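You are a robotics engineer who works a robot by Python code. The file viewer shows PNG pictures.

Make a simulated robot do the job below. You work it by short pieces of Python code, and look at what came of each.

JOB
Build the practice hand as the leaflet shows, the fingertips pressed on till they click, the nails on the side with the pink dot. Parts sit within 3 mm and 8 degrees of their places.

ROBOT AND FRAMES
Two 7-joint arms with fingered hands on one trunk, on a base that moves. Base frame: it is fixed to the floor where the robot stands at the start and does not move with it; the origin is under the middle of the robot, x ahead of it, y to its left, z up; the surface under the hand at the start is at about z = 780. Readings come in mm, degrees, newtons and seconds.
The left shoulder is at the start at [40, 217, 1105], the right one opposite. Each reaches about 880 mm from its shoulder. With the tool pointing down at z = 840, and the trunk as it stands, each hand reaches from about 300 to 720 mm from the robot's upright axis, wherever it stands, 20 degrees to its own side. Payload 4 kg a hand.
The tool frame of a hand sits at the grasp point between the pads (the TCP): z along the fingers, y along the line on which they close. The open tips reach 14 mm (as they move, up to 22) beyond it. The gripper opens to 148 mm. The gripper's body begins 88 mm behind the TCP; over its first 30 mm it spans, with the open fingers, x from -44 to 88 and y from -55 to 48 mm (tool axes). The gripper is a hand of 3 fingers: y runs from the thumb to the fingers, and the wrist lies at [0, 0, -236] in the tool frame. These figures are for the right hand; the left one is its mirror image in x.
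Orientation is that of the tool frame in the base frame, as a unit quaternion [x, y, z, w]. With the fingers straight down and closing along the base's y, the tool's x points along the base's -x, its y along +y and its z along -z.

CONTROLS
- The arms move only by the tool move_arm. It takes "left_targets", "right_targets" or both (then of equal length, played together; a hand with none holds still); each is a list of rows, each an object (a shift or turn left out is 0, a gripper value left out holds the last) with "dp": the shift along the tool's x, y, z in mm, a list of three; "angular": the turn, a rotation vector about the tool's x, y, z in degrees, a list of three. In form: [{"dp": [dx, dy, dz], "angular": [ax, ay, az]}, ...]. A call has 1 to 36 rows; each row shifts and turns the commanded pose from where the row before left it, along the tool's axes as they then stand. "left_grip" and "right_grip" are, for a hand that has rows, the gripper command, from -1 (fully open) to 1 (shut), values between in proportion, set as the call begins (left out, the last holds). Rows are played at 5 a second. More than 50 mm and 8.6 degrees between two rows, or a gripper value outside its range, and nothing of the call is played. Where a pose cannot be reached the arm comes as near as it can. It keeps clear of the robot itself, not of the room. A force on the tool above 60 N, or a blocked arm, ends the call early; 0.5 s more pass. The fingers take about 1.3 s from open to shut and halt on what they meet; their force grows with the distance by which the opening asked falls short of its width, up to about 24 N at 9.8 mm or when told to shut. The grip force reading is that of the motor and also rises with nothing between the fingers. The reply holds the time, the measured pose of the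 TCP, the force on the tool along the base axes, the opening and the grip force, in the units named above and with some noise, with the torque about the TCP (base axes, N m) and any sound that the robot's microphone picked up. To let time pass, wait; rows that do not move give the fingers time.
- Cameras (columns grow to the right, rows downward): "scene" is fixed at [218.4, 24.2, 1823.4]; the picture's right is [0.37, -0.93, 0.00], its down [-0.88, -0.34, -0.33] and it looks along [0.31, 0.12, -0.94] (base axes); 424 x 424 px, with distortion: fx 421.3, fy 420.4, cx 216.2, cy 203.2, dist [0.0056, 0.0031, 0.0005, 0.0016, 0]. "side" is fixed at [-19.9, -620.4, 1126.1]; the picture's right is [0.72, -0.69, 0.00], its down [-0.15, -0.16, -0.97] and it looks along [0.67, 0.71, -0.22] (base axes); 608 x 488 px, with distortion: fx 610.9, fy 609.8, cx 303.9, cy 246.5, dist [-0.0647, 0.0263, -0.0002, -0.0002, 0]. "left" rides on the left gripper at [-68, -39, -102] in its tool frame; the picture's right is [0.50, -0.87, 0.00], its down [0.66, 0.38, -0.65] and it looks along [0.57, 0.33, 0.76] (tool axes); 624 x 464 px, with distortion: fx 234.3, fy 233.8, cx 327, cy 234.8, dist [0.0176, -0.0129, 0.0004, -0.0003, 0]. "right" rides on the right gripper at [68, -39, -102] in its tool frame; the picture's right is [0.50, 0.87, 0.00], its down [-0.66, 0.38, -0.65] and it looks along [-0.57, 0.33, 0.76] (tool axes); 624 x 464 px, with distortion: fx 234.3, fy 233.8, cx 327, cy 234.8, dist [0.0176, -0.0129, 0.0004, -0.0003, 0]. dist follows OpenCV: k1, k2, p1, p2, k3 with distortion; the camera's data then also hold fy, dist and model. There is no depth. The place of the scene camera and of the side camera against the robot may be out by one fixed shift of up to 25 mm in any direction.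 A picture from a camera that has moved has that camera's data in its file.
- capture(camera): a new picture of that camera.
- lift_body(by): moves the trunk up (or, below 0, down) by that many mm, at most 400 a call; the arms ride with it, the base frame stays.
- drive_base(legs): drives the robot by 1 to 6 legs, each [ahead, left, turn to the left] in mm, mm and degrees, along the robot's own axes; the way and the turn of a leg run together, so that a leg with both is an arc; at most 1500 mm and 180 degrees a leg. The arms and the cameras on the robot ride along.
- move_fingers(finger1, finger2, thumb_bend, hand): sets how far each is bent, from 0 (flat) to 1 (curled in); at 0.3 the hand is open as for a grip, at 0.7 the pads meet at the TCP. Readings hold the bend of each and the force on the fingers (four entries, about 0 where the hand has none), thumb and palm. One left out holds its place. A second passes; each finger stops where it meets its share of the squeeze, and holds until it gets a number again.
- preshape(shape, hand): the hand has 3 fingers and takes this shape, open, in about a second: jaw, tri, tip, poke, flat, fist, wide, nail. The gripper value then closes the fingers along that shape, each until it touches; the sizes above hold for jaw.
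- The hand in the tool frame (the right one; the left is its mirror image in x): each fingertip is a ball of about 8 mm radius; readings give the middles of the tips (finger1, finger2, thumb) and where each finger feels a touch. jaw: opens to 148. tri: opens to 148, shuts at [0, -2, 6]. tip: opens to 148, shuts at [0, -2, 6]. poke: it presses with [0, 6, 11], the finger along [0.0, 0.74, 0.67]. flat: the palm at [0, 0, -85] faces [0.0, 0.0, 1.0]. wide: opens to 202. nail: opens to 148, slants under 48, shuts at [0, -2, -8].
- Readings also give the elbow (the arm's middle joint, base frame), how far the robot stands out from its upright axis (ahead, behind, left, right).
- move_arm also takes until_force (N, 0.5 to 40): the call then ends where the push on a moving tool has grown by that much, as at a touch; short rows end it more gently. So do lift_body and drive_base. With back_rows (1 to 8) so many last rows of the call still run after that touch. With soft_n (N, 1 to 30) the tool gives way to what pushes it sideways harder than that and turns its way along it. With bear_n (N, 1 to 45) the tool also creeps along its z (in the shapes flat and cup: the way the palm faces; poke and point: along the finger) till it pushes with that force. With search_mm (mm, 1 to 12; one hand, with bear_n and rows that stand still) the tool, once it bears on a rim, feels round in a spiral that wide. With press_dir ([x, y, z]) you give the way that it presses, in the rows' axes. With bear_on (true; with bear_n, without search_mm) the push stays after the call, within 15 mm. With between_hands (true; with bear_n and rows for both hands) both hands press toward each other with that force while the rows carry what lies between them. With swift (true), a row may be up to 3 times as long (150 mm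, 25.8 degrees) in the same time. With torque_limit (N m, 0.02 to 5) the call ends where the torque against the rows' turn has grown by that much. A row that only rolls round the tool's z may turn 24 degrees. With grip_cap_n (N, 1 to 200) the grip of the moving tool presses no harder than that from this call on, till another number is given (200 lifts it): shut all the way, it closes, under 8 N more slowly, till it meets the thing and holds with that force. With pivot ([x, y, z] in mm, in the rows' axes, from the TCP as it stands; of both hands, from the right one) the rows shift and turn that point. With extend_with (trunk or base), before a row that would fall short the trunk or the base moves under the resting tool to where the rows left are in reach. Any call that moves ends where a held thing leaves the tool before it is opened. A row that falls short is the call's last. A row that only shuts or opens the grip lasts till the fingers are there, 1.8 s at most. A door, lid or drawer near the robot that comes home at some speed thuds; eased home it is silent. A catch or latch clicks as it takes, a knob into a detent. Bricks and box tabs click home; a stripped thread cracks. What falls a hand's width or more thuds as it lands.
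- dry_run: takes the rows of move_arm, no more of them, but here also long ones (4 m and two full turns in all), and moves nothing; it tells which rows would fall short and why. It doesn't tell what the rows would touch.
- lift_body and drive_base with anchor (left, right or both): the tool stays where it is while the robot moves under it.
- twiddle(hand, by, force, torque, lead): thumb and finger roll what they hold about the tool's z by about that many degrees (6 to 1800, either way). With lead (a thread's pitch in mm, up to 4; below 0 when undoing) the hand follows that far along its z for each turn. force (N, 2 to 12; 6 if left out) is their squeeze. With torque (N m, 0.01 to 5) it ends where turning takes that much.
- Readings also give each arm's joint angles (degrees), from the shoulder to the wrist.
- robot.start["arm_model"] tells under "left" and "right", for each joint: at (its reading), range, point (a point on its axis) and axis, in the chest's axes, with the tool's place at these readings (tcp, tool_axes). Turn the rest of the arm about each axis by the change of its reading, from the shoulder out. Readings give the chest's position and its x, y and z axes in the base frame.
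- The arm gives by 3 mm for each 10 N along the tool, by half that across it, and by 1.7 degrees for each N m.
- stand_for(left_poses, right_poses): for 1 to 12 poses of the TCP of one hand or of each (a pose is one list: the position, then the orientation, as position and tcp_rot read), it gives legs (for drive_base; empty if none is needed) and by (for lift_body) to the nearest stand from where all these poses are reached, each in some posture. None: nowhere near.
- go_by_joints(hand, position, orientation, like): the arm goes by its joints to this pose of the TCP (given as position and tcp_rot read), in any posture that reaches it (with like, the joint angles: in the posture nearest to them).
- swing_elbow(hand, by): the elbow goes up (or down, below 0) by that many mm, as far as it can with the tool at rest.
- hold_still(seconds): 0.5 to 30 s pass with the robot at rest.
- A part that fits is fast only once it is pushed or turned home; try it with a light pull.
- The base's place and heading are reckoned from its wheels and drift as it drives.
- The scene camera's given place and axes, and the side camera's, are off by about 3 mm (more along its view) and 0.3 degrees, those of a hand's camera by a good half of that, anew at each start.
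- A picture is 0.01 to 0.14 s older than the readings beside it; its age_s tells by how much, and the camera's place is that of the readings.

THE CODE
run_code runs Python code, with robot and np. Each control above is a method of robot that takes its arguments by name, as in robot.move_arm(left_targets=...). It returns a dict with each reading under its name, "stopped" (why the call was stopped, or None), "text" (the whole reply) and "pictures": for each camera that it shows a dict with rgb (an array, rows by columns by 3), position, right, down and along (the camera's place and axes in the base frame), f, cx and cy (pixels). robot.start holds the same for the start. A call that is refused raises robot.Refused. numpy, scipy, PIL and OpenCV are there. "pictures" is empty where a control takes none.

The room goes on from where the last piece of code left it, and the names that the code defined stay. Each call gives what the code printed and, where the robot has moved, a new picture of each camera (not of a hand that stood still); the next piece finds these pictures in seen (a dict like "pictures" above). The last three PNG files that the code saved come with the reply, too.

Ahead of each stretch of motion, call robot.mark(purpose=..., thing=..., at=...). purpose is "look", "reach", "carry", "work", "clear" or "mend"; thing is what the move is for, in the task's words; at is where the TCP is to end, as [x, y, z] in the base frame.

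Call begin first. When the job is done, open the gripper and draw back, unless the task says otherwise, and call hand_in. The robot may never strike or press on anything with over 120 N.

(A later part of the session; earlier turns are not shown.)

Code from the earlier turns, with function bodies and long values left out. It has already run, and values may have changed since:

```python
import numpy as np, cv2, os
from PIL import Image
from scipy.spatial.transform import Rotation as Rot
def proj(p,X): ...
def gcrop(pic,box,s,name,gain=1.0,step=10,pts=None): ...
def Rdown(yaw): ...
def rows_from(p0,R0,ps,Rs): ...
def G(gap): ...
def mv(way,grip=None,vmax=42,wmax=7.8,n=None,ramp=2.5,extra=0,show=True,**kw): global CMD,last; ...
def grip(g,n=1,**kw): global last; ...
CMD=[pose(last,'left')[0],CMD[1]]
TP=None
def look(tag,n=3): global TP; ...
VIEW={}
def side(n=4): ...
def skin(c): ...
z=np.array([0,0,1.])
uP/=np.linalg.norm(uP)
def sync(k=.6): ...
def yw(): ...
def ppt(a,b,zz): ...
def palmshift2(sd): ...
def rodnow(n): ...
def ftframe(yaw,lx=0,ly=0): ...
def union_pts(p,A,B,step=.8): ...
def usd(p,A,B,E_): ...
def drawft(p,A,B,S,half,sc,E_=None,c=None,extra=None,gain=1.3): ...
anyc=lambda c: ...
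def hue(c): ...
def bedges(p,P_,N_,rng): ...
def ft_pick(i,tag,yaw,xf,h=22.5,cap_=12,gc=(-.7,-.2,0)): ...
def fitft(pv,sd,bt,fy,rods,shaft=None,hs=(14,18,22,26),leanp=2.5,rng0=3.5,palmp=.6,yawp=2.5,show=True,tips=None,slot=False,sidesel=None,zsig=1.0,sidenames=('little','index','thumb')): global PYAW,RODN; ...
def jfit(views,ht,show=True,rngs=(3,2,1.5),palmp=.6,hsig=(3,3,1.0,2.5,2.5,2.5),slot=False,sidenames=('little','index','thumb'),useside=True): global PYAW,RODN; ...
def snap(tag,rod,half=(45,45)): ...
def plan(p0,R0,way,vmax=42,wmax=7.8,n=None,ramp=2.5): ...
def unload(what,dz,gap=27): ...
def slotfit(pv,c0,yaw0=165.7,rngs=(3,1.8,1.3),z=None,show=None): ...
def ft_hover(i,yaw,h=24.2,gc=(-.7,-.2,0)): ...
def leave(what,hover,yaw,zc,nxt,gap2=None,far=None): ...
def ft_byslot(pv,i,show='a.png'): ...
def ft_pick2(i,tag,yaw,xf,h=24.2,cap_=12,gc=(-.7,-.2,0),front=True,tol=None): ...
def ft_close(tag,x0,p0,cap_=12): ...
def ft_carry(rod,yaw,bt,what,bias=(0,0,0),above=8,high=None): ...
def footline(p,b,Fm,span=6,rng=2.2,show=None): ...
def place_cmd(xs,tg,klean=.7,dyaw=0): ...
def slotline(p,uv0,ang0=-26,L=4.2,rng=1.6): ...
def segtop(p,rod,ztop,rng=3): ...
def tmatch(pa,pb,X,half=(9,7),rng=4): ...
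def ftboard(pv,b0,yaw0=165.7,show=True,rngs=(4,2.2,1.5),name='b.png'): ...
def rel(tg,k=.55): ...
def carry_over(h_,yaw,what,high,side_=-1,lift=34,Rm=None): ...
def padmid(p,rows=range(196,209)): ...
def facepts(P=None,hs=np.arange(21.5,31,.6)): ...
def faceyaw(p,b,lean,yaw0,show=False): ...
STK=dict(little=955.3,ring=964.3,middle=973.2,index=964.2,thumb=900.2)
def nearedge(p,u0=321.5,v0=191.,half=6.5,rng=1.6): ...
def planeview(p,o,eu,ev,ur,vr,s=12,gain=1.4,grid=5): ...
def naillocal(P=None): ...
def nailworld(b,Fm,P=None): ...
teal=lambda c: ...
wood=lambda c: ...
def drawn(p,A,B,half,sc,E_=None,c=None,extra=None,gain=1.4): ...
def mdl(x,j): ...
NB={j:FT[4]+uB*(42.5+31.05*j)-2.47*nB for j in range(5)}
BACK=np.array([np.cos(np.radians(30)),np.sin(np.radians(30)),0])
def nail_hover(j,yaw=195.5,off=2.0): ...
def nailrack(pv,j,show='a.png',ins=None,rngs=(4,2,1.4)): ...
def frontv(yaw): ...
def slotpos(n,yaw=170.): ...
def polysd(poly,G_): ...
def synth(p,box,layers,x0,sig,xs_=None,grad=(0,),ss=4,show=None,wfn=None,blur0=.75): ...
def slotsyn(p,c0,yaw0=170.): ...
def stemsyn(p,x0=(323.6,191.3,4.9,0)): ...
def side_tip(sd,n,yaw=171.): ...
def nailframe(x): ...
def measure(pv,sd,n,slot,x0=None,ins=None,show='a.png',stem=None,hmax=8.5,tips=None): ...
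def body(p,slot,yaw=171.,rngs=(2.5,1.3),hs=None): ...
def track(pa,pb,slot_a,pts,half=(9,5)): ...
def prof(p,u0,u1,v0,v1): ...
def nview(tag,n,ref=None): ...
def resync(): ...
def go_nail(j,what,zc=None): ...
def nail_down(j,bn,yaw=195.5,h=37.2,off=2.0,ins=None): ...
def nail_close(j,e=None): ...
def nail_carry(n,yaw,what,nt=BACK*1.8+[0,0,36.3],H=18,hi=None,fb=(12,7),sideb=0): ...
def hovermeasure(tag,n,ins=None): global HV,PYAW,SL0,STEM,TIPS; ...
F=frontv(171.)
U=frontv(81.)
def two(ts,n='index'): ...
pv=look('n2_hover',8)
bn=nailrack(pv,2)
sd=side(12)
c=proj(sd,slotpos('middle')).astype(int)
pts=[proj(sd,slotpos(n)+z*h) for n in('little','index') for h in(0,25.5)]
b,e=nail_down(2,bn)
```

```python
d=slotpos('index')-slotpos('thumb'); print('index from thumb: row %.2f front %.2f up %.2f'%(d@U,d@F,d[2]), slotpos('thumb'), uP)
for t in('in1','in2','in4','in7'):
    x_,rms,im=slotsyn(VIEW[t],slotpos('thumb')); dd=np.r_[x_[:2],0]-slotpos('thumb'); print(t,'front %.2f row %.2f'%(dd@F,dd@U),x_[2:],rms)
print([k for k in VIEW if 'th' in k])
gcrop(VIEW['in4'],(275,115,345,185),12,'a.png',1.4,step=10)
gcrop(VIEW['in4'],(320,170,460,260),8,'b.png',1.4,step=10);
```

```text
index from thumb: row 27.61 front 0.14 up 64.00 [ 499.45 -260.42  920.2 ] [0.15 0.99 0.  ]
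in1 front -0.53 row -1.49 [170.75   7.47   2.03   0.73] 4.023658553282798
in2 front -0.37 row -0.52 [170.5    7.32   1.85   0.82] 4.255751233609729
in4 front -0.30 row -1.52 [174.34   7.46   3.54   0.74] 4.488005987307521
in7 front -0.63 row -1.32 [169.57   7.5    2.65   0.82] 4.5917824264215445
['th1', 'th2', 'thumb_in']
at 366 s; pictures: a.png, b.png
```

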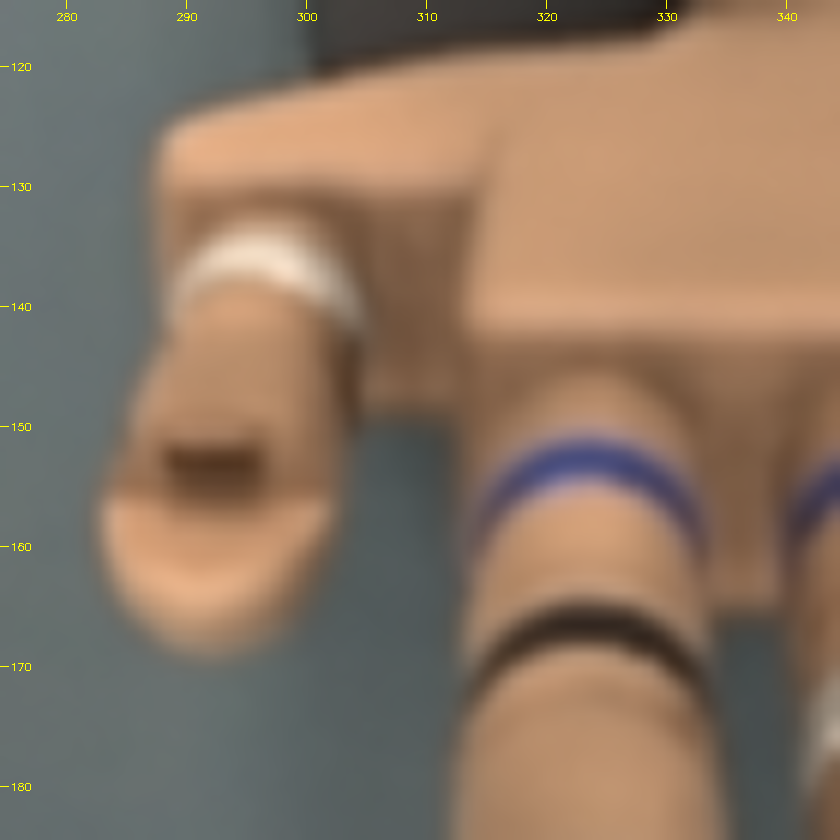

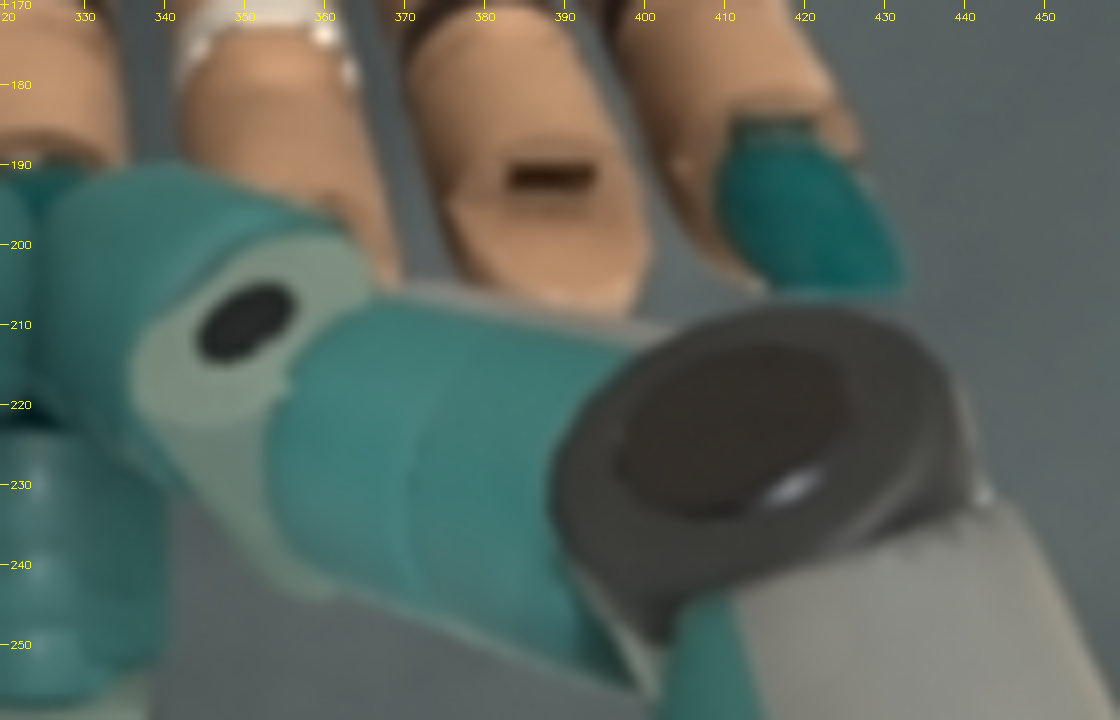

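```python
def fingers_pts(p,R,open_=0.):
    P=[];Rr=[]
    for d in(np.array([-.866,.5,0]),np.array([.866,.5,0]),np.array([0,-1.,0])):
        K=np.array([[8.5+open_,5.5,9.3],[22+open_*.8,-14,10],[43+open_*.5,-38,12],[35,-95,12]])
        for a,b in zip(K[:-1],K[1:]):
            for t in np.linspace(0,1,9):
                k=a+(b-a)*t; P.append(p+R@(d*k[0]+np.array([0,0,k[1]]))); Rr.append(k[2])
    return np.array(P),np.array(Rr)
def clear_to(P,Rr,nails=('little','index'),skip=()):
    best_=(1e9,None)
    for n in STK:
        if n in skip: continue
        ax=rodnow(n)[:2]; top=STK[n]+33.7-8.4
        d=np.sqrt(((P[:,:2]-ax)**2).sum(1)+np.maximum(P[:,2]-top,0)**2)-8.4-Rr
        if d.min()<best_[0]: best_=(d.min(),n)
        if n in nails:
            s=slotpos(n,171.); q=P-s; d=np.sqrt(np.maximum(abs(q@U)-7,0)**2+np.maximum(abs(q@F)-1.5,0)**2+np.maximum(abs(q[:,2]-14)-13,0)**2)-Rr
            if d.min()<best_[0]: best_=(d.min(),n+' nail')
    return round(float(best_[0]),1),best_[1]
lean=Rot.from_rotvec(np.radians(np.cross(z,F*1.5-U*1.5))).as_matrix()
RT=lean@Rdown(203.3); print('tool up axis front/row',-RT[:,2]@F,-RT[:,2]@U)
NT=BACK*1.8+np.array([0,0,36.6]); S=slotpos('thumb',171.)-U*.8-F*.3
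for Rm in(Rdown(201),RT):
    print([clear_to(*fingers_pts(S+z*H-Rm@NT,Rm),skip=('thumb',)) for H in(18,8,0,-8)], clear_to(*fingers_pts(S-z*8-Rm@NT,Rm,10),skip=('thumb',)))
sync(1.0); h_=S+z*18+F*1.8-U*1.0-RT@NT; s_=CMD[0].copy(); y0=yw(); dr=h_-s_; dr[2]=0; dr/=np.linalg.norm(dr)
way=[(s_+[0,0,14],y0),(s_+[0,0,48]+dr*4,y0),(s_+dr*60+[0,0,115],y0),(h_+U*150+F*92+z*34,203.3),(h_+U*35+F*98+z*28,RT),(h_-U*5+F*62+z*16,RT),(h_-U*3+F*16+z*4,RT),(h_,RT)]
W_=[(np.array(w[0],float),Rdown(w[1]) if np.isscalar(w[1]) else w[1]) for w in way]
ps,Rs=plan(CMD[0],CMD[1],W_,46,7.8,None,5)
for p_,R_ in zip(ps,Rs):
    P,Rr=fingers_pts(p_,R_); P=np.vstack([P,p_+R_@NT]); Rr=np.r_[Rr,3.]
    print(np.round([(p_-h_)@U,(p_-h_)@F,p_[2]],1),clear_to(P,Rr))
print(robot.dry_run(left_targets=rows_from(CMD[0],CMD[1],ps,Rs))['text'][:400])
```

```text
tool up axis front/row 0.02617395804079207 -0.026173958040792072
[(0.5, 'index'), (0.5, 'index'), (0.5, 'index'), (0.5, 'index')] (1.0, 'index')
[(3.2, 'index nail'), (3.2, 'index'), (3.2, 'index'), (3.2, 'index')] (3.2, 'index')
[640.9  73.7 829.6] (500.5, 'little')
[640.9  73.7 843.2] (500.4, 'little')
[638.3  73.4 865.7] (497.8, 'little')
[627.7  72.2 895.3] (487.2, 'little')
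[601.5  69.1 926.2] (461.0, 'little')
[562.4  65.6 948. ] (422.0, 'little')
[519.1  65.6 961.5] (379.8, 'little nail')
[475.1  67.4 972. ] (337.3, 'little nail')
[430.7  70.1 980.6] (295.4, 'little nail')
[386.1  73.4 988. ] (254.7, 'little nail')
[341.4  77.  994.2] (215.8, 'little nail')
[296.5  80.7 999.5] (179.7, 'little nail')
[ 251.6   84.5 1003.8] (148.3, 'little nail')
[ 206.6   88.2 1007. ] (111.1, 'little nail')
[ 161.4   91.3 1008.6] (78.9, 'little nail')
[ 116.2   94.8 1008.2] (60.6, 'little nail')
[  71.2   98.9 1005.9] (61.9, 'middle')
[  26.6   95.5 1001.6] (51.4, 'index nail')
[ -2.6  69.3 993.1] (32.5, 'index nail')
[ -5.2  39.2 984.5] (17.6, 'index nail')
[ -3.2  17.3 979.1] (15.2, 'index')
[ -1.    4.3 975.8] (5.8, 'thumb')
[ -0.    0.  974.7] (2.6, 'thumb')
every row is in reach
left fingertips at the last pose, as now bent (base frame): [[492.0, -269.0, 968.0], [505.0, -264.0, 969.0], [492.0, -256.0, 969.0]]
at 366 s; pictures: scene, side
```

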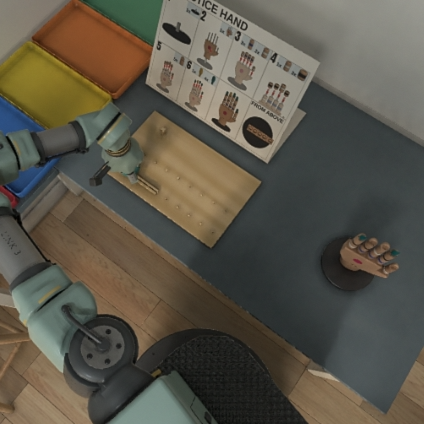

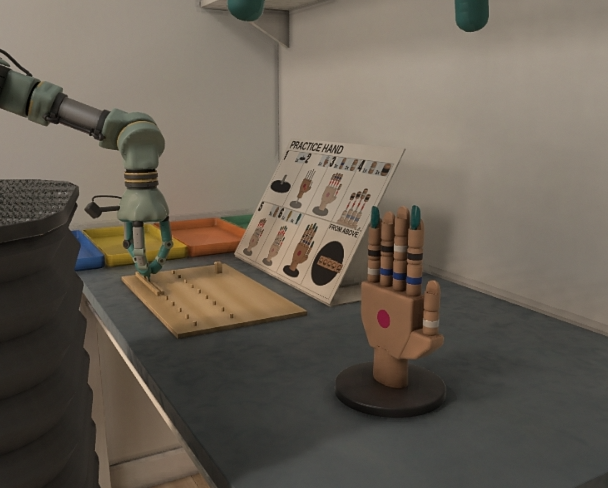

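```python
way[-1]=(h_+F*.8,RT)
robot.mark(purpose='carry',thing='teal nail for the thumb',at=h_.tolist())
r=mv(way,vmax=46,ramp=5)
pv,sd,xn=hovermeasure('tn1','thumb')
```

```text
t 372.3 stop None p [ 492.9 -260.4  976. ] yaw -156.6 zax [0.036, 0.026, -0.999] F [-0.7, -0.3, -0.4] M [0.0, 0.04, -0.01] gap 1.8 gf 6.1
   > left joints allow a turn about the tool's z of: [340.0, -20.0]
   rows 23 err [-1.1   2.1   1.27] rot [ 0.22 -0.32  0.13]
   tool [ 492.37 -260.73  975.57] yaw -156.52 cam-read [-1.06 -0.66 -0.87] vs cmd [-1.63  1.77  0.84]
slot d front 0.31 row -1.90 yaw,w,t,blur [171.38   7.64   2.69   0.76] rms 2.3 body [-0.03  0.3  27.   58.  ]
stem [325.24 190.64   4.5    0.01] 4.109735903825641
tip from slot: front 5.07 row 2.32 up 20.23 | lean front -0.8 row -3.1 yaw 173.3 grow -0.19| side tip offs [ 0.51 -0.53] 79 n 37 cost 4.9 stem px [325.24 190.64   4.5    0.01] tip in tool [ 1.28 -0.12 35.22]
at 372 s; pictures: scene, left, side, b.png, a.png
```

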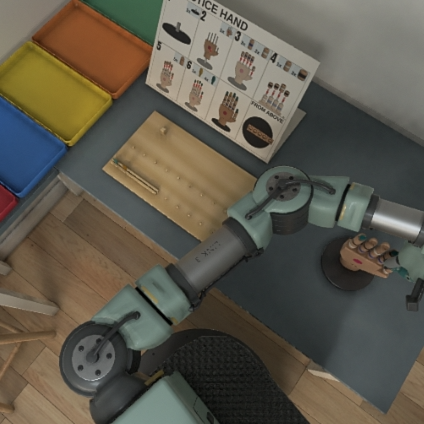

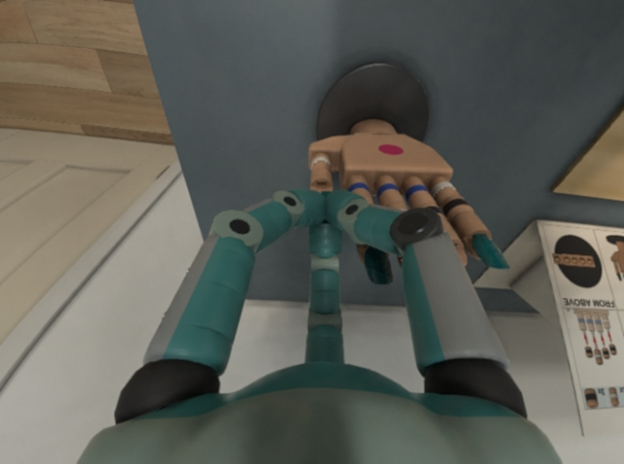

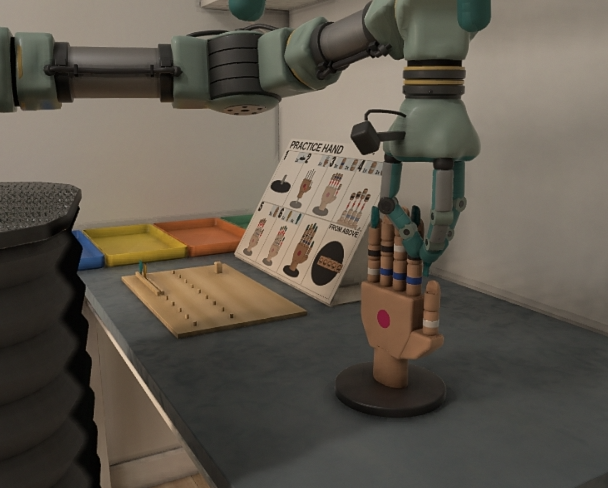

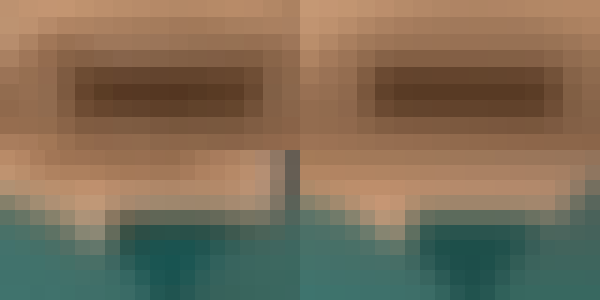

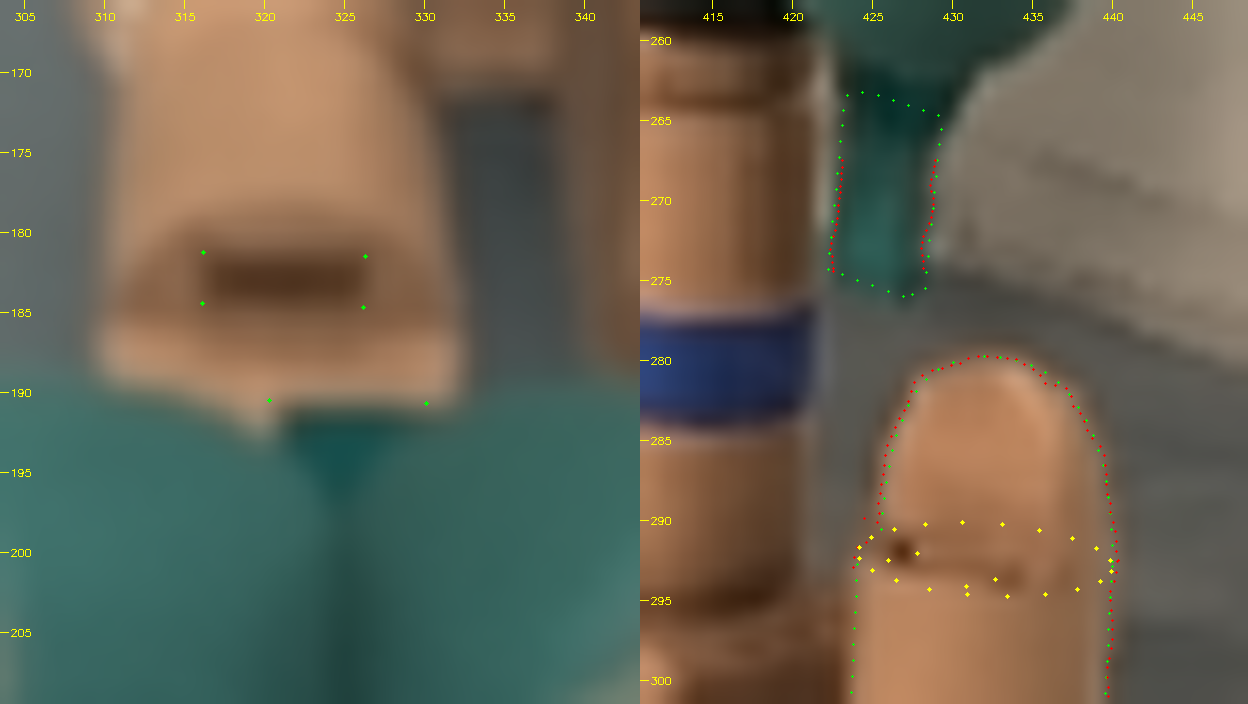

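```python
p0=TP[0].copy(); Z0=p0[2]-19.0; STEM=np.array(STEM); STEM[0]=325.7; STEM[2]=5.05
tg=rel(p0-F*4.2-U*2.7-z*16.7,k=.5)
robot.mark(purpose='carry',thing='teal nail for the thumb',at=(tg-z*10).tolist())
r=mv([(rel(p0-F*2.4-U*2.3-z*8,k=.5),CMD[1]),(tg,CMD[1])],vmax=4,ramp=1.5,until_force=2)
pv,sd=nview('tn2','thumb'); print('H',TP[0][2]-Z0,'moved front %.2f row %.2f'%((TP[0]-p0)@F,(TP[0]-p0)@U))
PTT=[F*4.15*0+np.array([-4.15,.66,-33.5])]
sl=track(VIEW[HV],pv,SL0,PTT); print('slot front edge px',proj(pv,sl+F*1.4),'for stem',proj(pv,sl+F*1.1+z*(TP[0][2]-Z0)))
```

```text
t 373.8 stop None p [ 496.5 -265.3  958. ] yaw -156.6 zax [0.036, 0.026, -0.999] F [0.3, 0.2, -1.5] M [0.01, 0.03, 0.0] gap 1.8 gf 5.9
   > left joints allow a turn about the tool's z of: [340.0, -20.0]
   rows 6 err [-0.41 -0.36 -0.45] rot [ 0.22 -0.32  0.13]
   tool [ 495.83 -265.41  958.01] yaw -156.51 cam-read [-1.34 -0.22  0.02] vs cmd [-1.08 -0.47 -0.44]
palm [ 0.34 -0.78  0.04  2.11]
H 1.4424210809894475 moved front -4.15 row -4.08
track [(-0.17, -0.07, 0.946)]
slot front edge px [327.58 189.46] for stem [327.63 190.98]
at 374 s; pictures: scene, left, side, a.png
```

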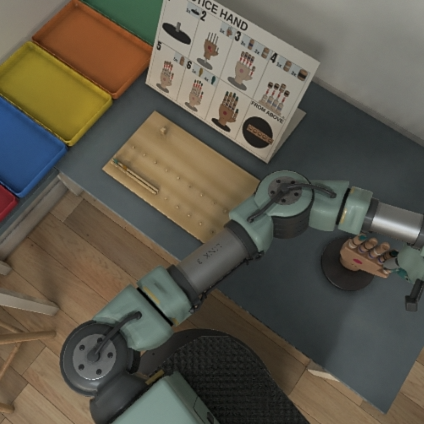

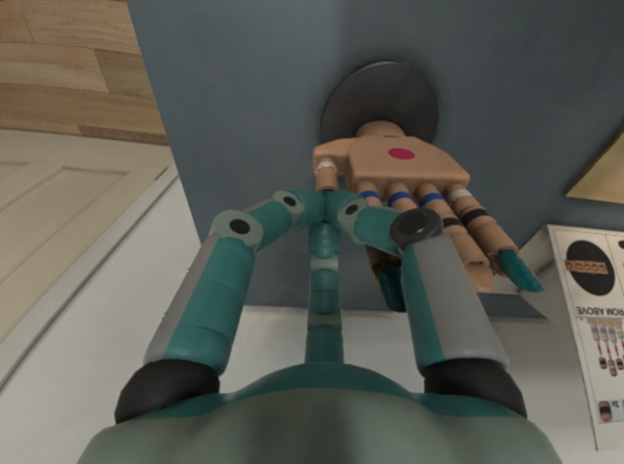

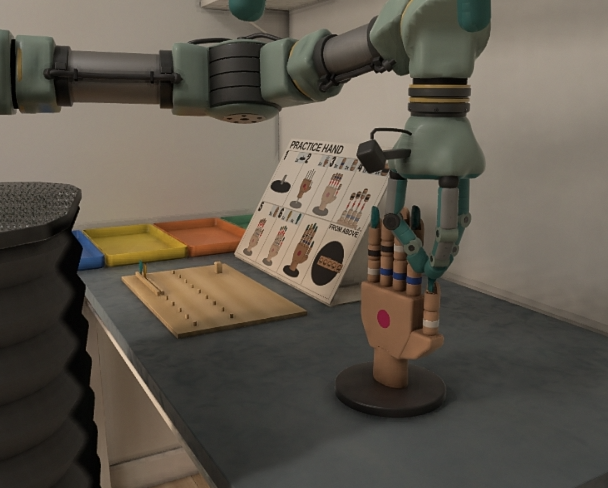

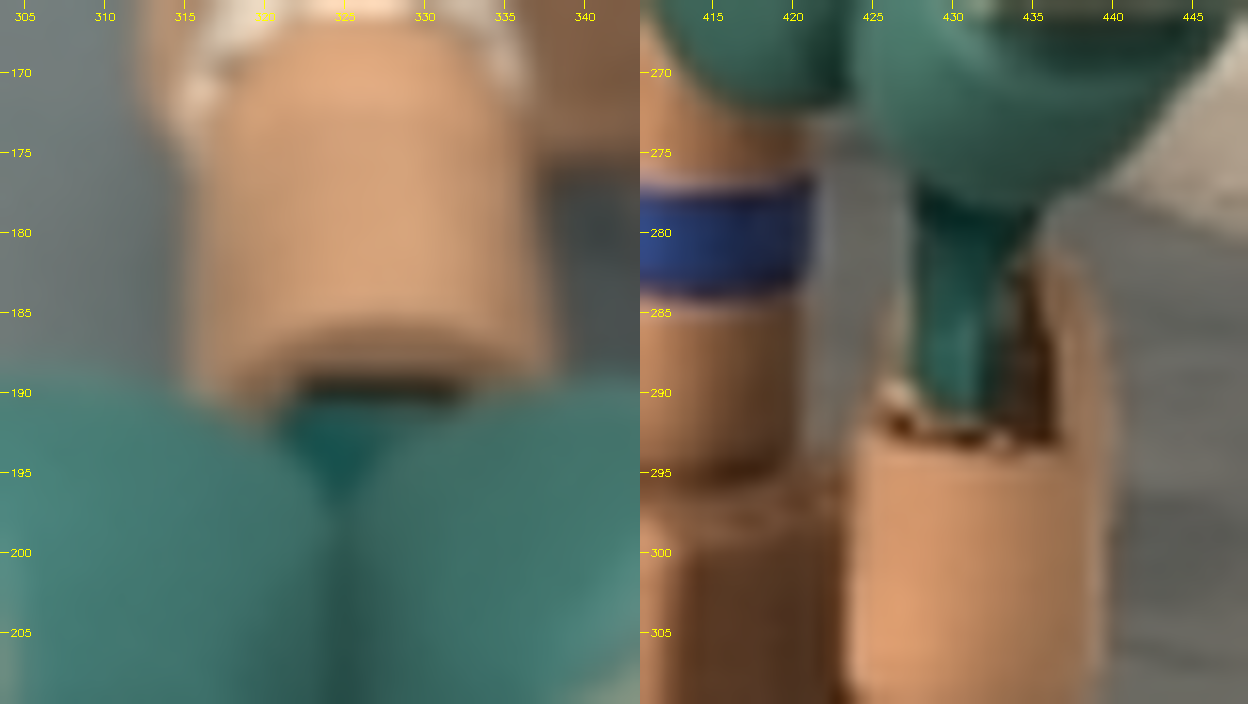

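```python
def nudge(tag,n,f=0,u=0,dz=0,pts=None,**kw):
    p0=TP[0].copy(); r=mv([(CMD[0]+F*f+U*u+z*dz,CMD[1])],vmax=kw.pop('vmax',1.5),ramp=1,**kw)
    pv,sd=nview(tag,n); H=TP[0][2]-Z0; print('H %.2f moved front %.2f row %.2f'%(H,(TP[0]-p0)@F,(TP[0]-p0)@U))
    sl=track(VIEW[HV],pv,SL0,pts or PTT); print('slot front edge px',proj(pv,sl+F*1.4),'wanted for stem',proj(pv,sl+F*1.1+z*max(H,0)),'stem',STEM[:2]); return r
robot.mark(purpose='work',thing='teal nail into the thumb tip',at=(TP[0]+U*1.2-z*9).tolist())
r=nudge('tn3','thumb',f=.15,u=1.3,dz=-.6); two(('tn2','tn3'),'thumb')
```

```text
t 374.5 stop None p [ 495.8 -262.3  957.1] yaw -156.6 zax [0.036, 0.026, -0.999] F [0.0, -0.2, 0.8] M [0.02, -0.03, 0.0] gap 1.8 gf 5.8
   > left joints allow a turn about the tool's z of: [340.0, -20.0]
   rows 2 err [-1.17  1.33 -0.75] rot [ 0.22 -0.32  0.13]
   tool [ 496.   -263.19  956.88] yaw -156.52 cam-read [ 0.41 -1.78 -0.45] vs cmd [-0.96  0.44 -0.97]
palm [ 0.33 -0.85  0.05  2.06]
H 0.31 moved front 0.18 row 2.22
track [(0.02, 0.85, 0.978)]
slot front edge px [325.7  190.28] wanted for stem [325.7  190.91] stem [325.7  190.64]
at 375 s; pictures: scene, side, a.png
```

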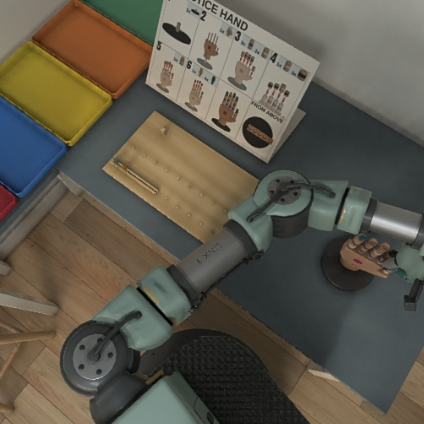

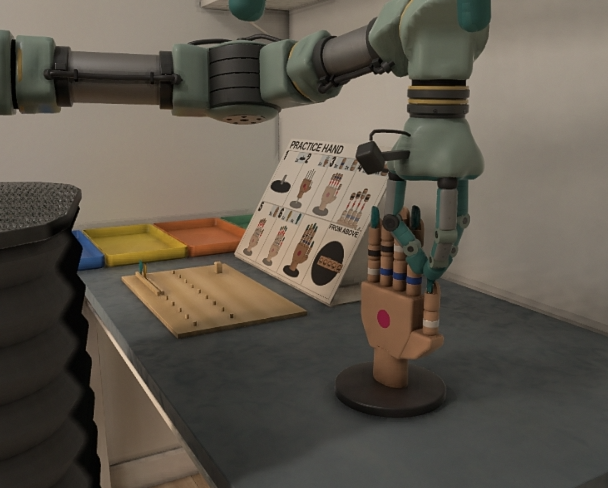

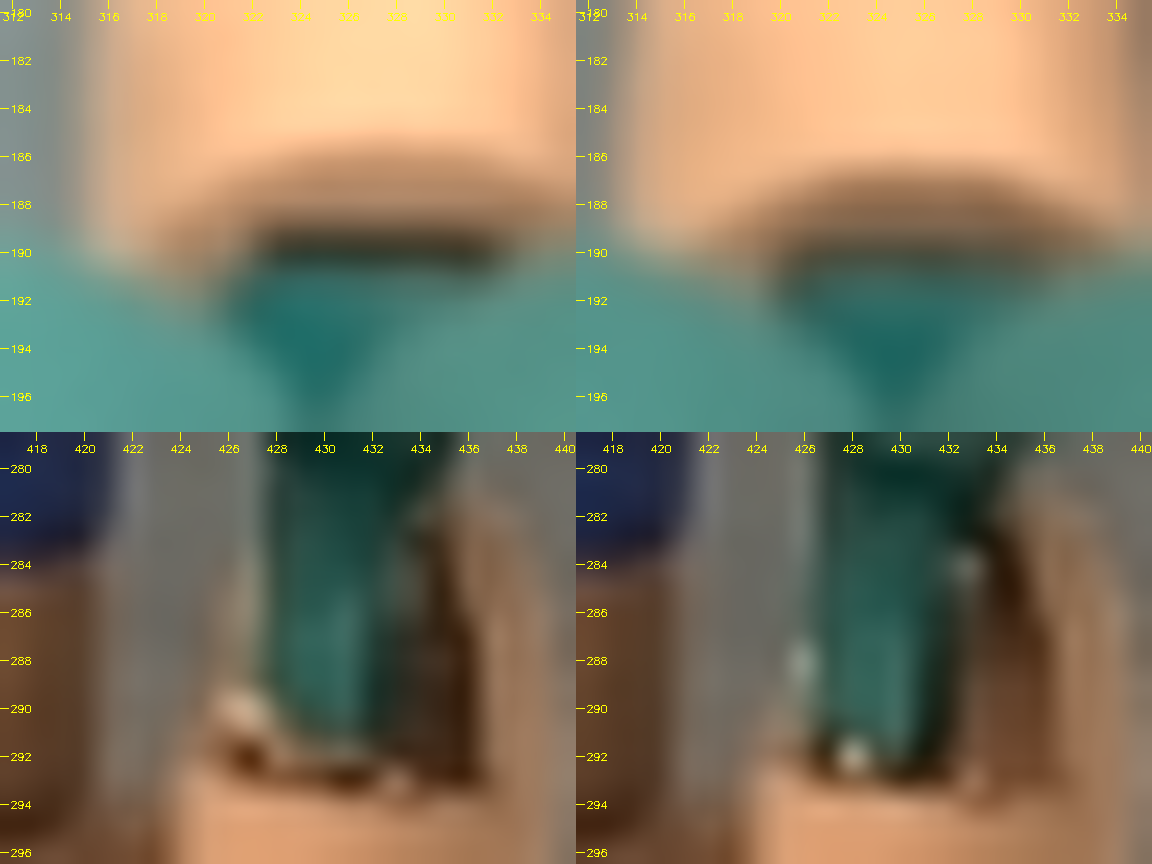

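```python
r=nudge('tn4','thumb',f=0,u=.2,dz=-9,until_force=2.5); print(r['left_finger forces'],r['left_touch'])
```

```text
t 376.5 stop None p [ 496.5 -263.8  948. ] yaw -156.6 zax [0.036, 0.026, -0.999] F [0.3, 0.1, 2.2] M [-0.01, -0.02, 0.0] gap 1.7 gf 6.2
   > left joints allow a turn about the tool's z of: [340.0, -20.0]
   rows 8 err [-0.5  -0.37 -0.85] rot [ 0.22 -0.32  0.13]
   tool [ 496.48 -263.97  948.32] yaw -156.53 cam-read [-0.05 -0.34  0.64] vs cmd [-0.52 -0.54 -0.53]
palm [ 0.82 -0.81  0.03  2.91]
H -8.25 moved front -0.59 row -0.70
track [(0.71, -0.32, 0.974)]
slot front edge px [325.44 195.72] wanted for stem [325.43 196.11] stem [325.7  190.64]
[6.2, 7.7, 0.0, 0.0, 5.1, 0.1] [[-1.5, 2.2, 6.1], [3.5, 1.4, 6.5], [1.3, -2.5, 6.2]]
at 376 s; pictures: scene, left, side, a.png
```

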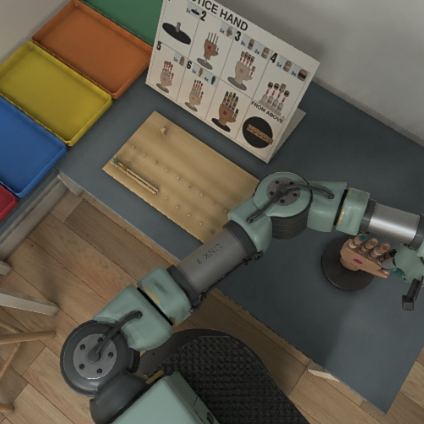

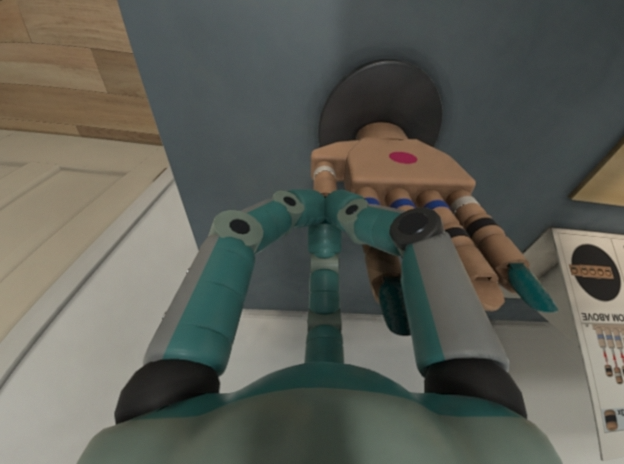

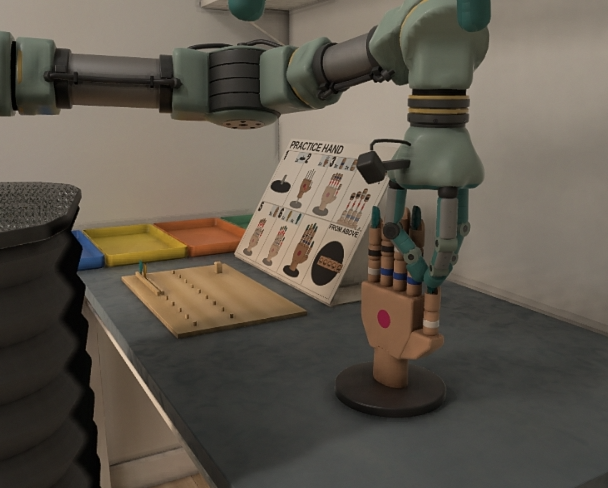

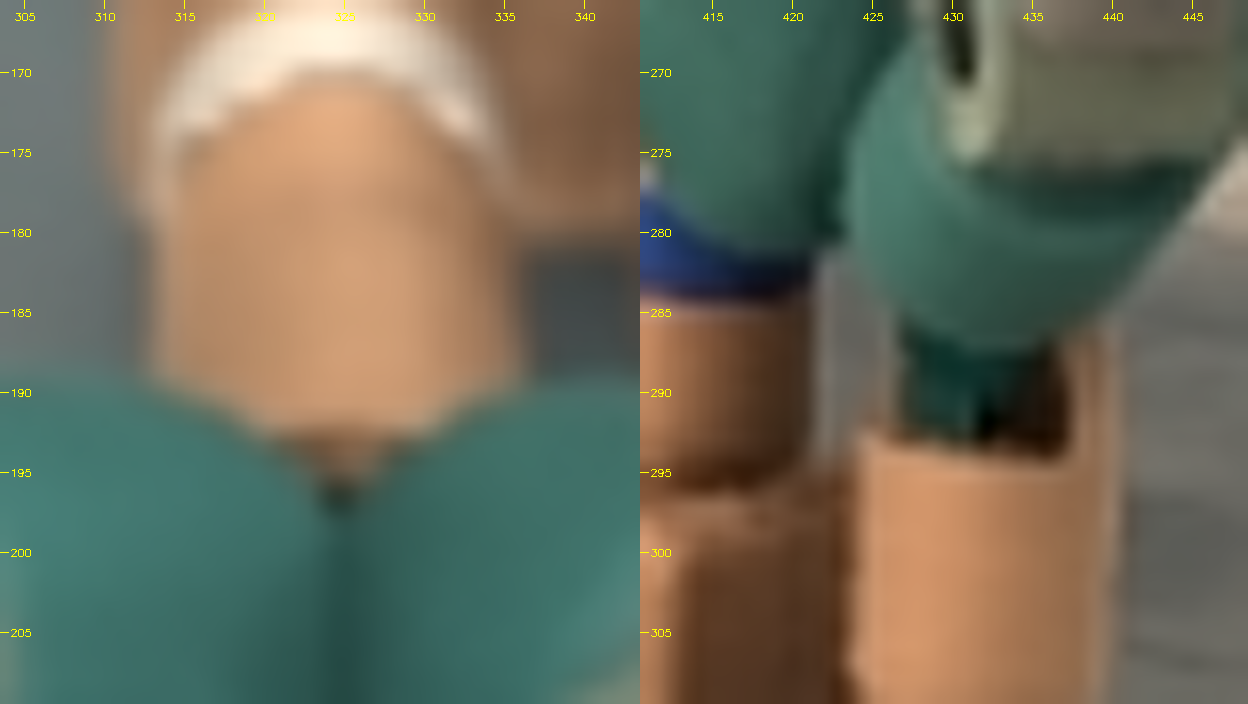

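```python
robot.mark(purpose='clear',thing='teal nail on the thumb',at=(TP[0]+z*26).tolist())
r=grip(G(21))
pv,sd=nview('tn5','thumb')
sync(1.0); s_=CMD[0].copy(); hv=nail_hover(3)
way=[(s_+z*12+F*1.5-U*1.2,RT),(s_+z*26+F*4-U*2.5,RT),(s_+z*38+F*30-U*4,RT),(s_+z*48+F*76+U*4,RT),(s_+z*54+F*100+U*55,203.),(s_+z*52+F*96+U*170,201.),(hv-U*190+z*128,197.),(hv-U*42+z*52,195.5),(hv,195.5)]
W_=[(np.array(w[0],float),Rdown(w[1]) if np.isscalar(w[1]) else w[1]) for w in way]
ps,Rs=plan(CMD[0],CMD[1],W_,46,7.8,None,5)
for p_,R_ in zip(ps,Rs):
    P,Rr=fingers_pts(p_,R_,10); print(np.round([(p_-s_)@U,(p_-s_)@F,p_[2]],1),clear_to(P,Rr,nails=('little','index','thumb')))
```

```text
t 377.7 stop None p [ 497.8 -263.9  947.9] yaw -156.6 zax [0.036, 0.026, -0.999] F [-0.3, 0.0, 0.6] M [0.01, 0.03, 0.0] gap 22.3 gf 0.1
   > left joints allow a turn about the tool's z of: [340.0, -20.0]
   tips [[-16.2, 8.8, 6.0], [16.3, 9.4, 6.0], [-0.1, -17.7, 5.4]] ff [0.0, 0.0, 0.0, 0.0, 0.1, 0.0]
   tool [ 497.55 -264.11  948.01] yaw -156.47 cam-read [-0.51 -0.42  0.23] vs cmd [ 0.55 -0.68 -0.83]
palm [ 0.01 -0.33  0.02  2.58]
[ -0.5   0.5 952.6] (2.2, 'thumb nail')
[ -1.8   2.3 966.1] (6.5, 'index')
[ -3.5  16.3 981.7] (16.1, 'index')
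[ -3.3  47.2 990.2] (18.0, 'index nail')
[ 11.9  83.  998. ] (33.7, 'index nail')
[  54.    99.8 1002. ] (49.7, 'index nail')
[  99.7  101.3 1001.6] (53.5, 'little nail')
[ 145.5   97.6 1000.6] (62.5, 'little nail')
[191.2  94.8 999.4] (92.8, 'little nail')
[237.   91.6 997.6] (130.9, 'little nail')
[282.6  87.8 995.2] (168.9, 'little nail')
[328.3  83.9 992.1] (203.5, 'little nail')
[373.8  80.1 988.4] (241.8, 'little nail')
[419.4  76.8 983.8] (282.4, 'little nail')
[464.8  74.4 978.1] (324.5, 'little nail')
[509.7  73.4 968.7] (367.4, 'little nail')
[552.   73.3 951.2] (408.5, 'little')
[591.6  73.6 928.1] (447.2, 'little')
[624.8  73.8 903.5] (479.7, 'little')
[647.9  73.8 881.3] (502.3, 'little')
[661.9  73.8 863.1] (516.0, 'little')
[669.3  73.8 851.5] (523.2, 'little')
[671.5  73.8 847.5] (525.4, 'little')
at 378 s; pictures: scene, left, side, a.png
```

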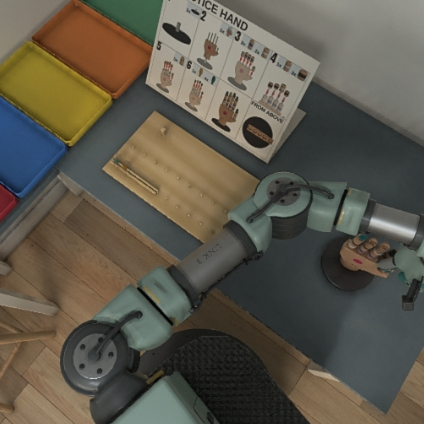

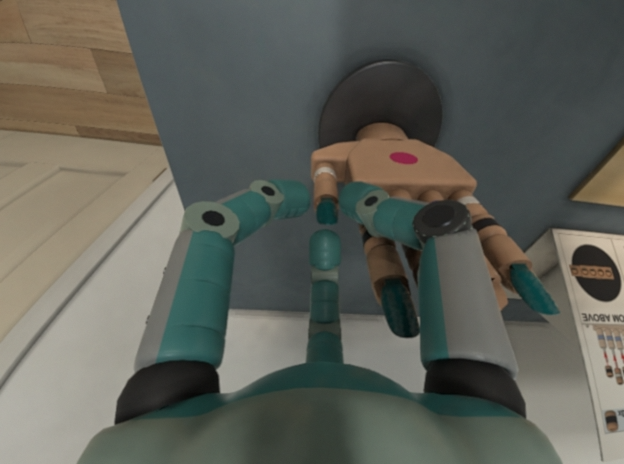

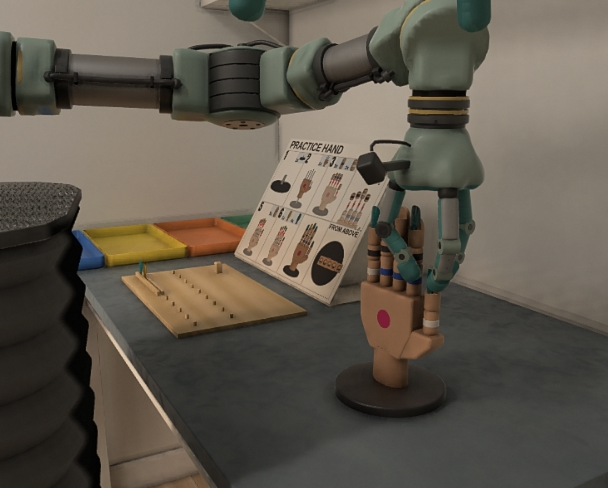

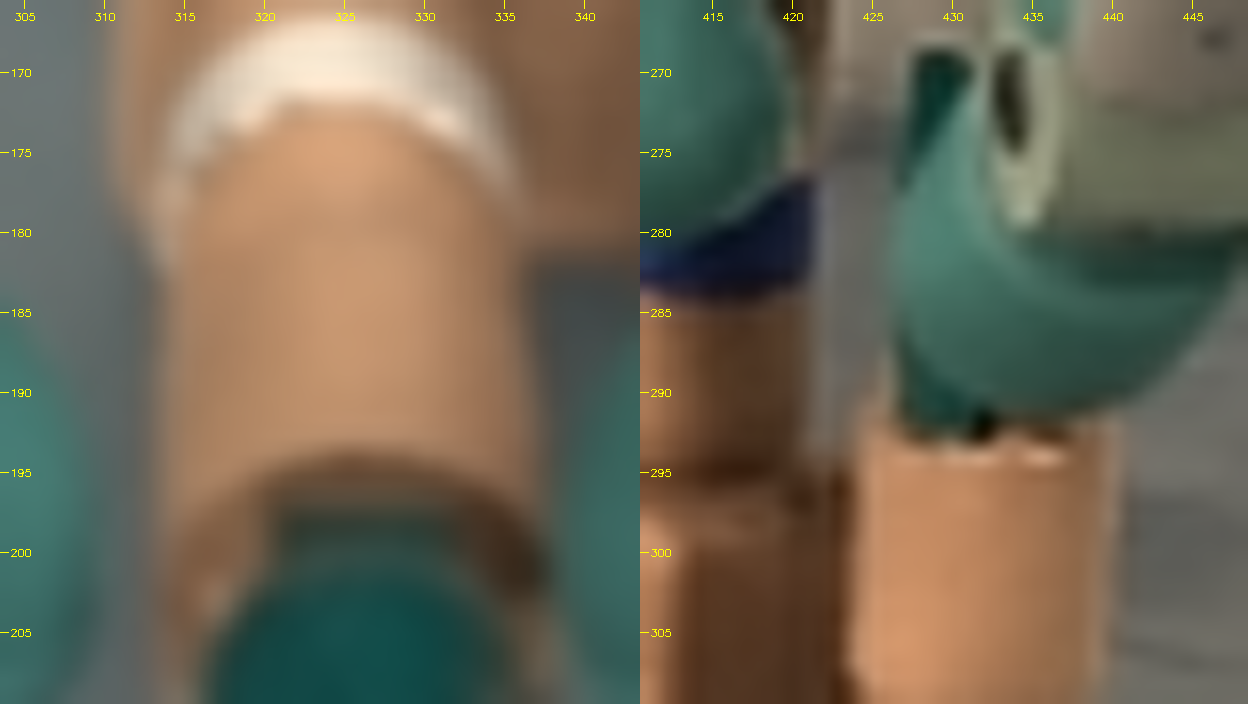

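```python
way[0]=(s_+z*12+F*1.2-U*.3,RT); way[1]=(s_+z*26+F*3.5-U*2,RT)
robot.mark(purpose='reach',thing='gold nail for the ring finger',at=hv.tolist())
r=mv(way,vmax=46,ramp=6)
pv=look('n3_hover',8)
sd=side(12); print('palm',palmshift2(sd)[1]); c=proj(sd,slotpos('index')).astype(int)
pts=[proj(sd,slotpos(n)+z*h) for n in('little','index','thumb') for h in(0,25.5)]
gcrop(sd,(c[0]-50,c[1]-30,c[0]+40,c[1]+80),9,'b.png',1.6,step=10,pts=np.array(pts))
Image.fromarray(drawn(pv,*nailworld(NB[3],ftframe(165.6)),(45,40),8)).save('a.png')
a_=pv['rgb'].astype(float); print(a_[192,326],a_[192,312],a_[186,312],a_[205,326],a_[180,312],a_[195,340])
```

```text
t 383.6 stop None p [529.8 412.  848.9] yaw -164.4 zax [0.002, 0.0, -1.0] F [0.3, -0.2, 0.6] M [-0.01, -0.04, -0.02] gap 21.9 gf 0.1
   > left joints allow a turn about the tool's z of: [280.0, -60.0]
   rows 24 err [0.13 1.29 1.4 ] rot [ 0.02 -0.11  0.13]
   tool [529.69 411.56 849.41] yaw -164.28 cam-read [-0.22 -0.87  1.02] vs cmd [0.03 0.86 1.91]
palm [-0.05 -0.26  0.07  1.93]
[117.  78.  10.] [76. 62. 40.] [151. 125.  90.] [96. 80. 54.] [89. 69. 42.] [ 68. 104.  94.]
at 384 s; pictures: scene, left, side, b.png, a.png
```

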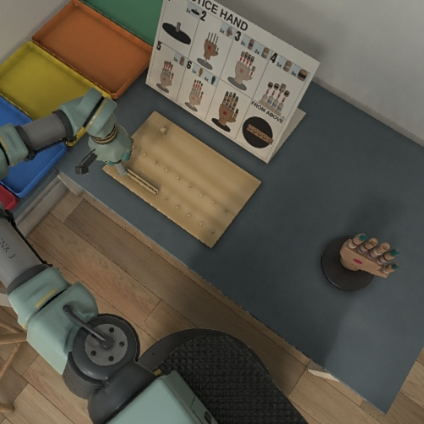

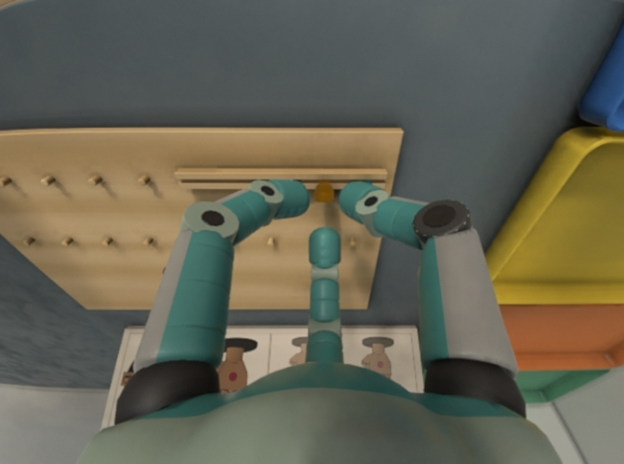

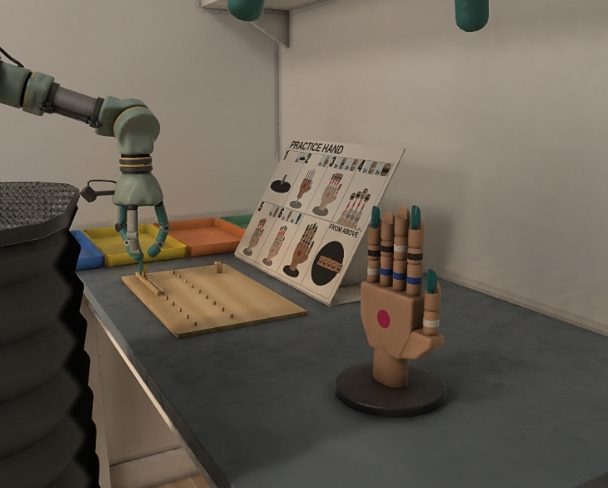

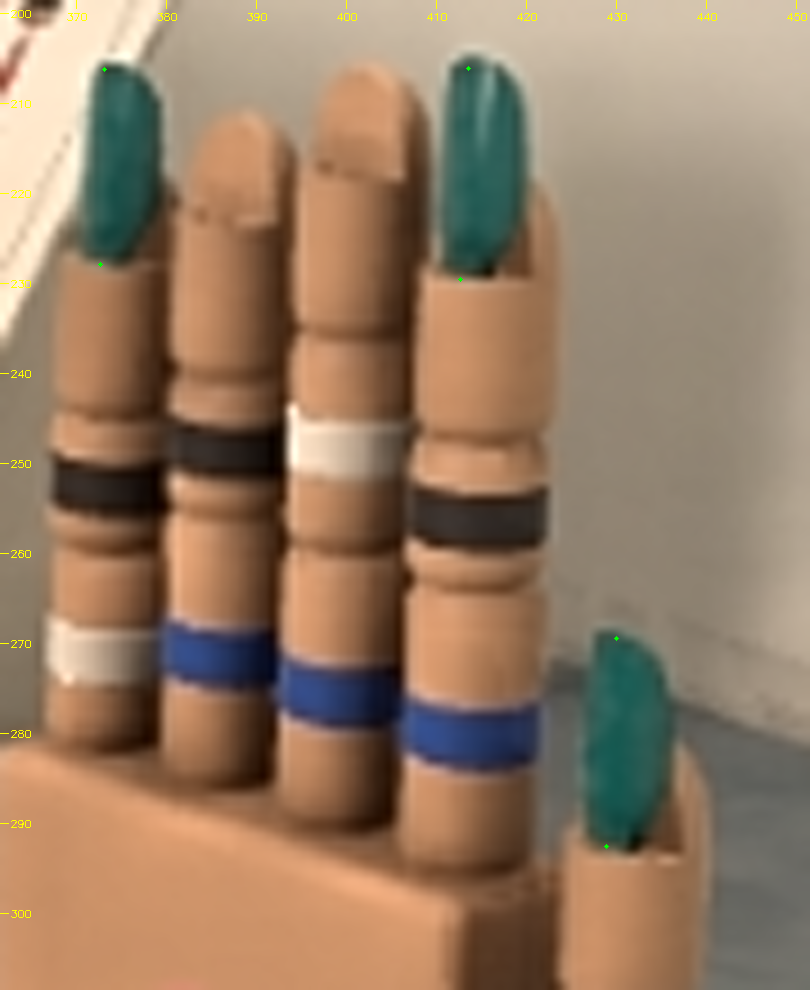

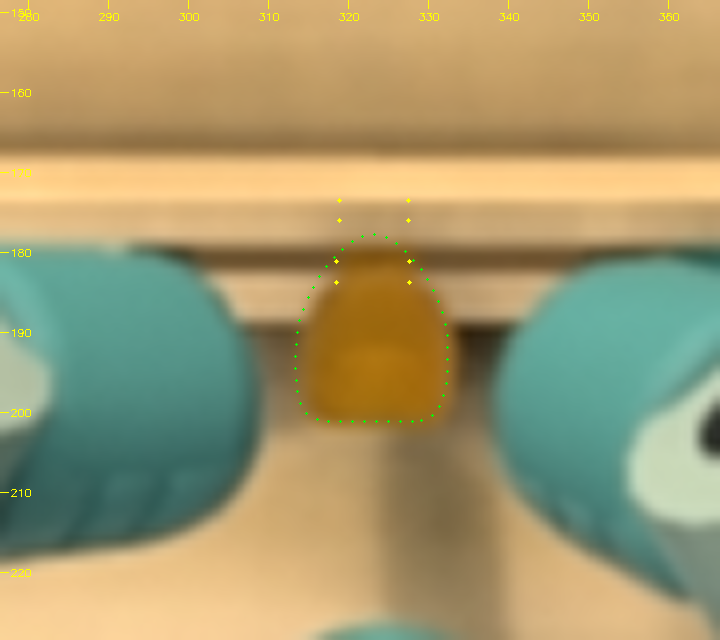

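```python
gold=lambda c:(c[...,2]/(c.sum(-1)+1)<.13)&(skin(c)>.06)
bn=nailrack(pv,3,ins=gold,show='b.png')
assert np.linalg.norm(bn-NB[3])<2.5
robot.mark(purpose='reach',thing='gold nail for the ring finger',at=(bn+[0,0,37.2]).tolist())
b,e=nail_down(3,bn,ins=gold); print(e)
```

```text
nail 3 shift u,n [0.6  0.42] n 67 cost 10.0
t 385.9 stop None p [530.3 410.  823.6] yaw -164.4 zax [0.0, 0.0, -1.0] F [0.5, -0.1, 0.9] M [0.0, 0.02, 0.01] gap 21.9 gf 0.1
   > left joints allow a turn about the tool's z of: [280.0, -60.0]
   rows 9 err [ 0.1  -0.58  0.54] rot [0.   0.   0.13]
   tool [529.48 409.73 823.74] yaw -164.29 cam-read [-1.65 -0.55  0.28] vs cmd [-0.72 -0.86  0.68]
nail 3 shift u,n [ 0.23 -0.33] n 76 cost 25.5
nail rel. TCP: along row 1.23 back 1.61 down 36.54
[ 0.93 -0.59 -0.76]
at 386 s; pictures: scene, left, side, b.png, a.png
```

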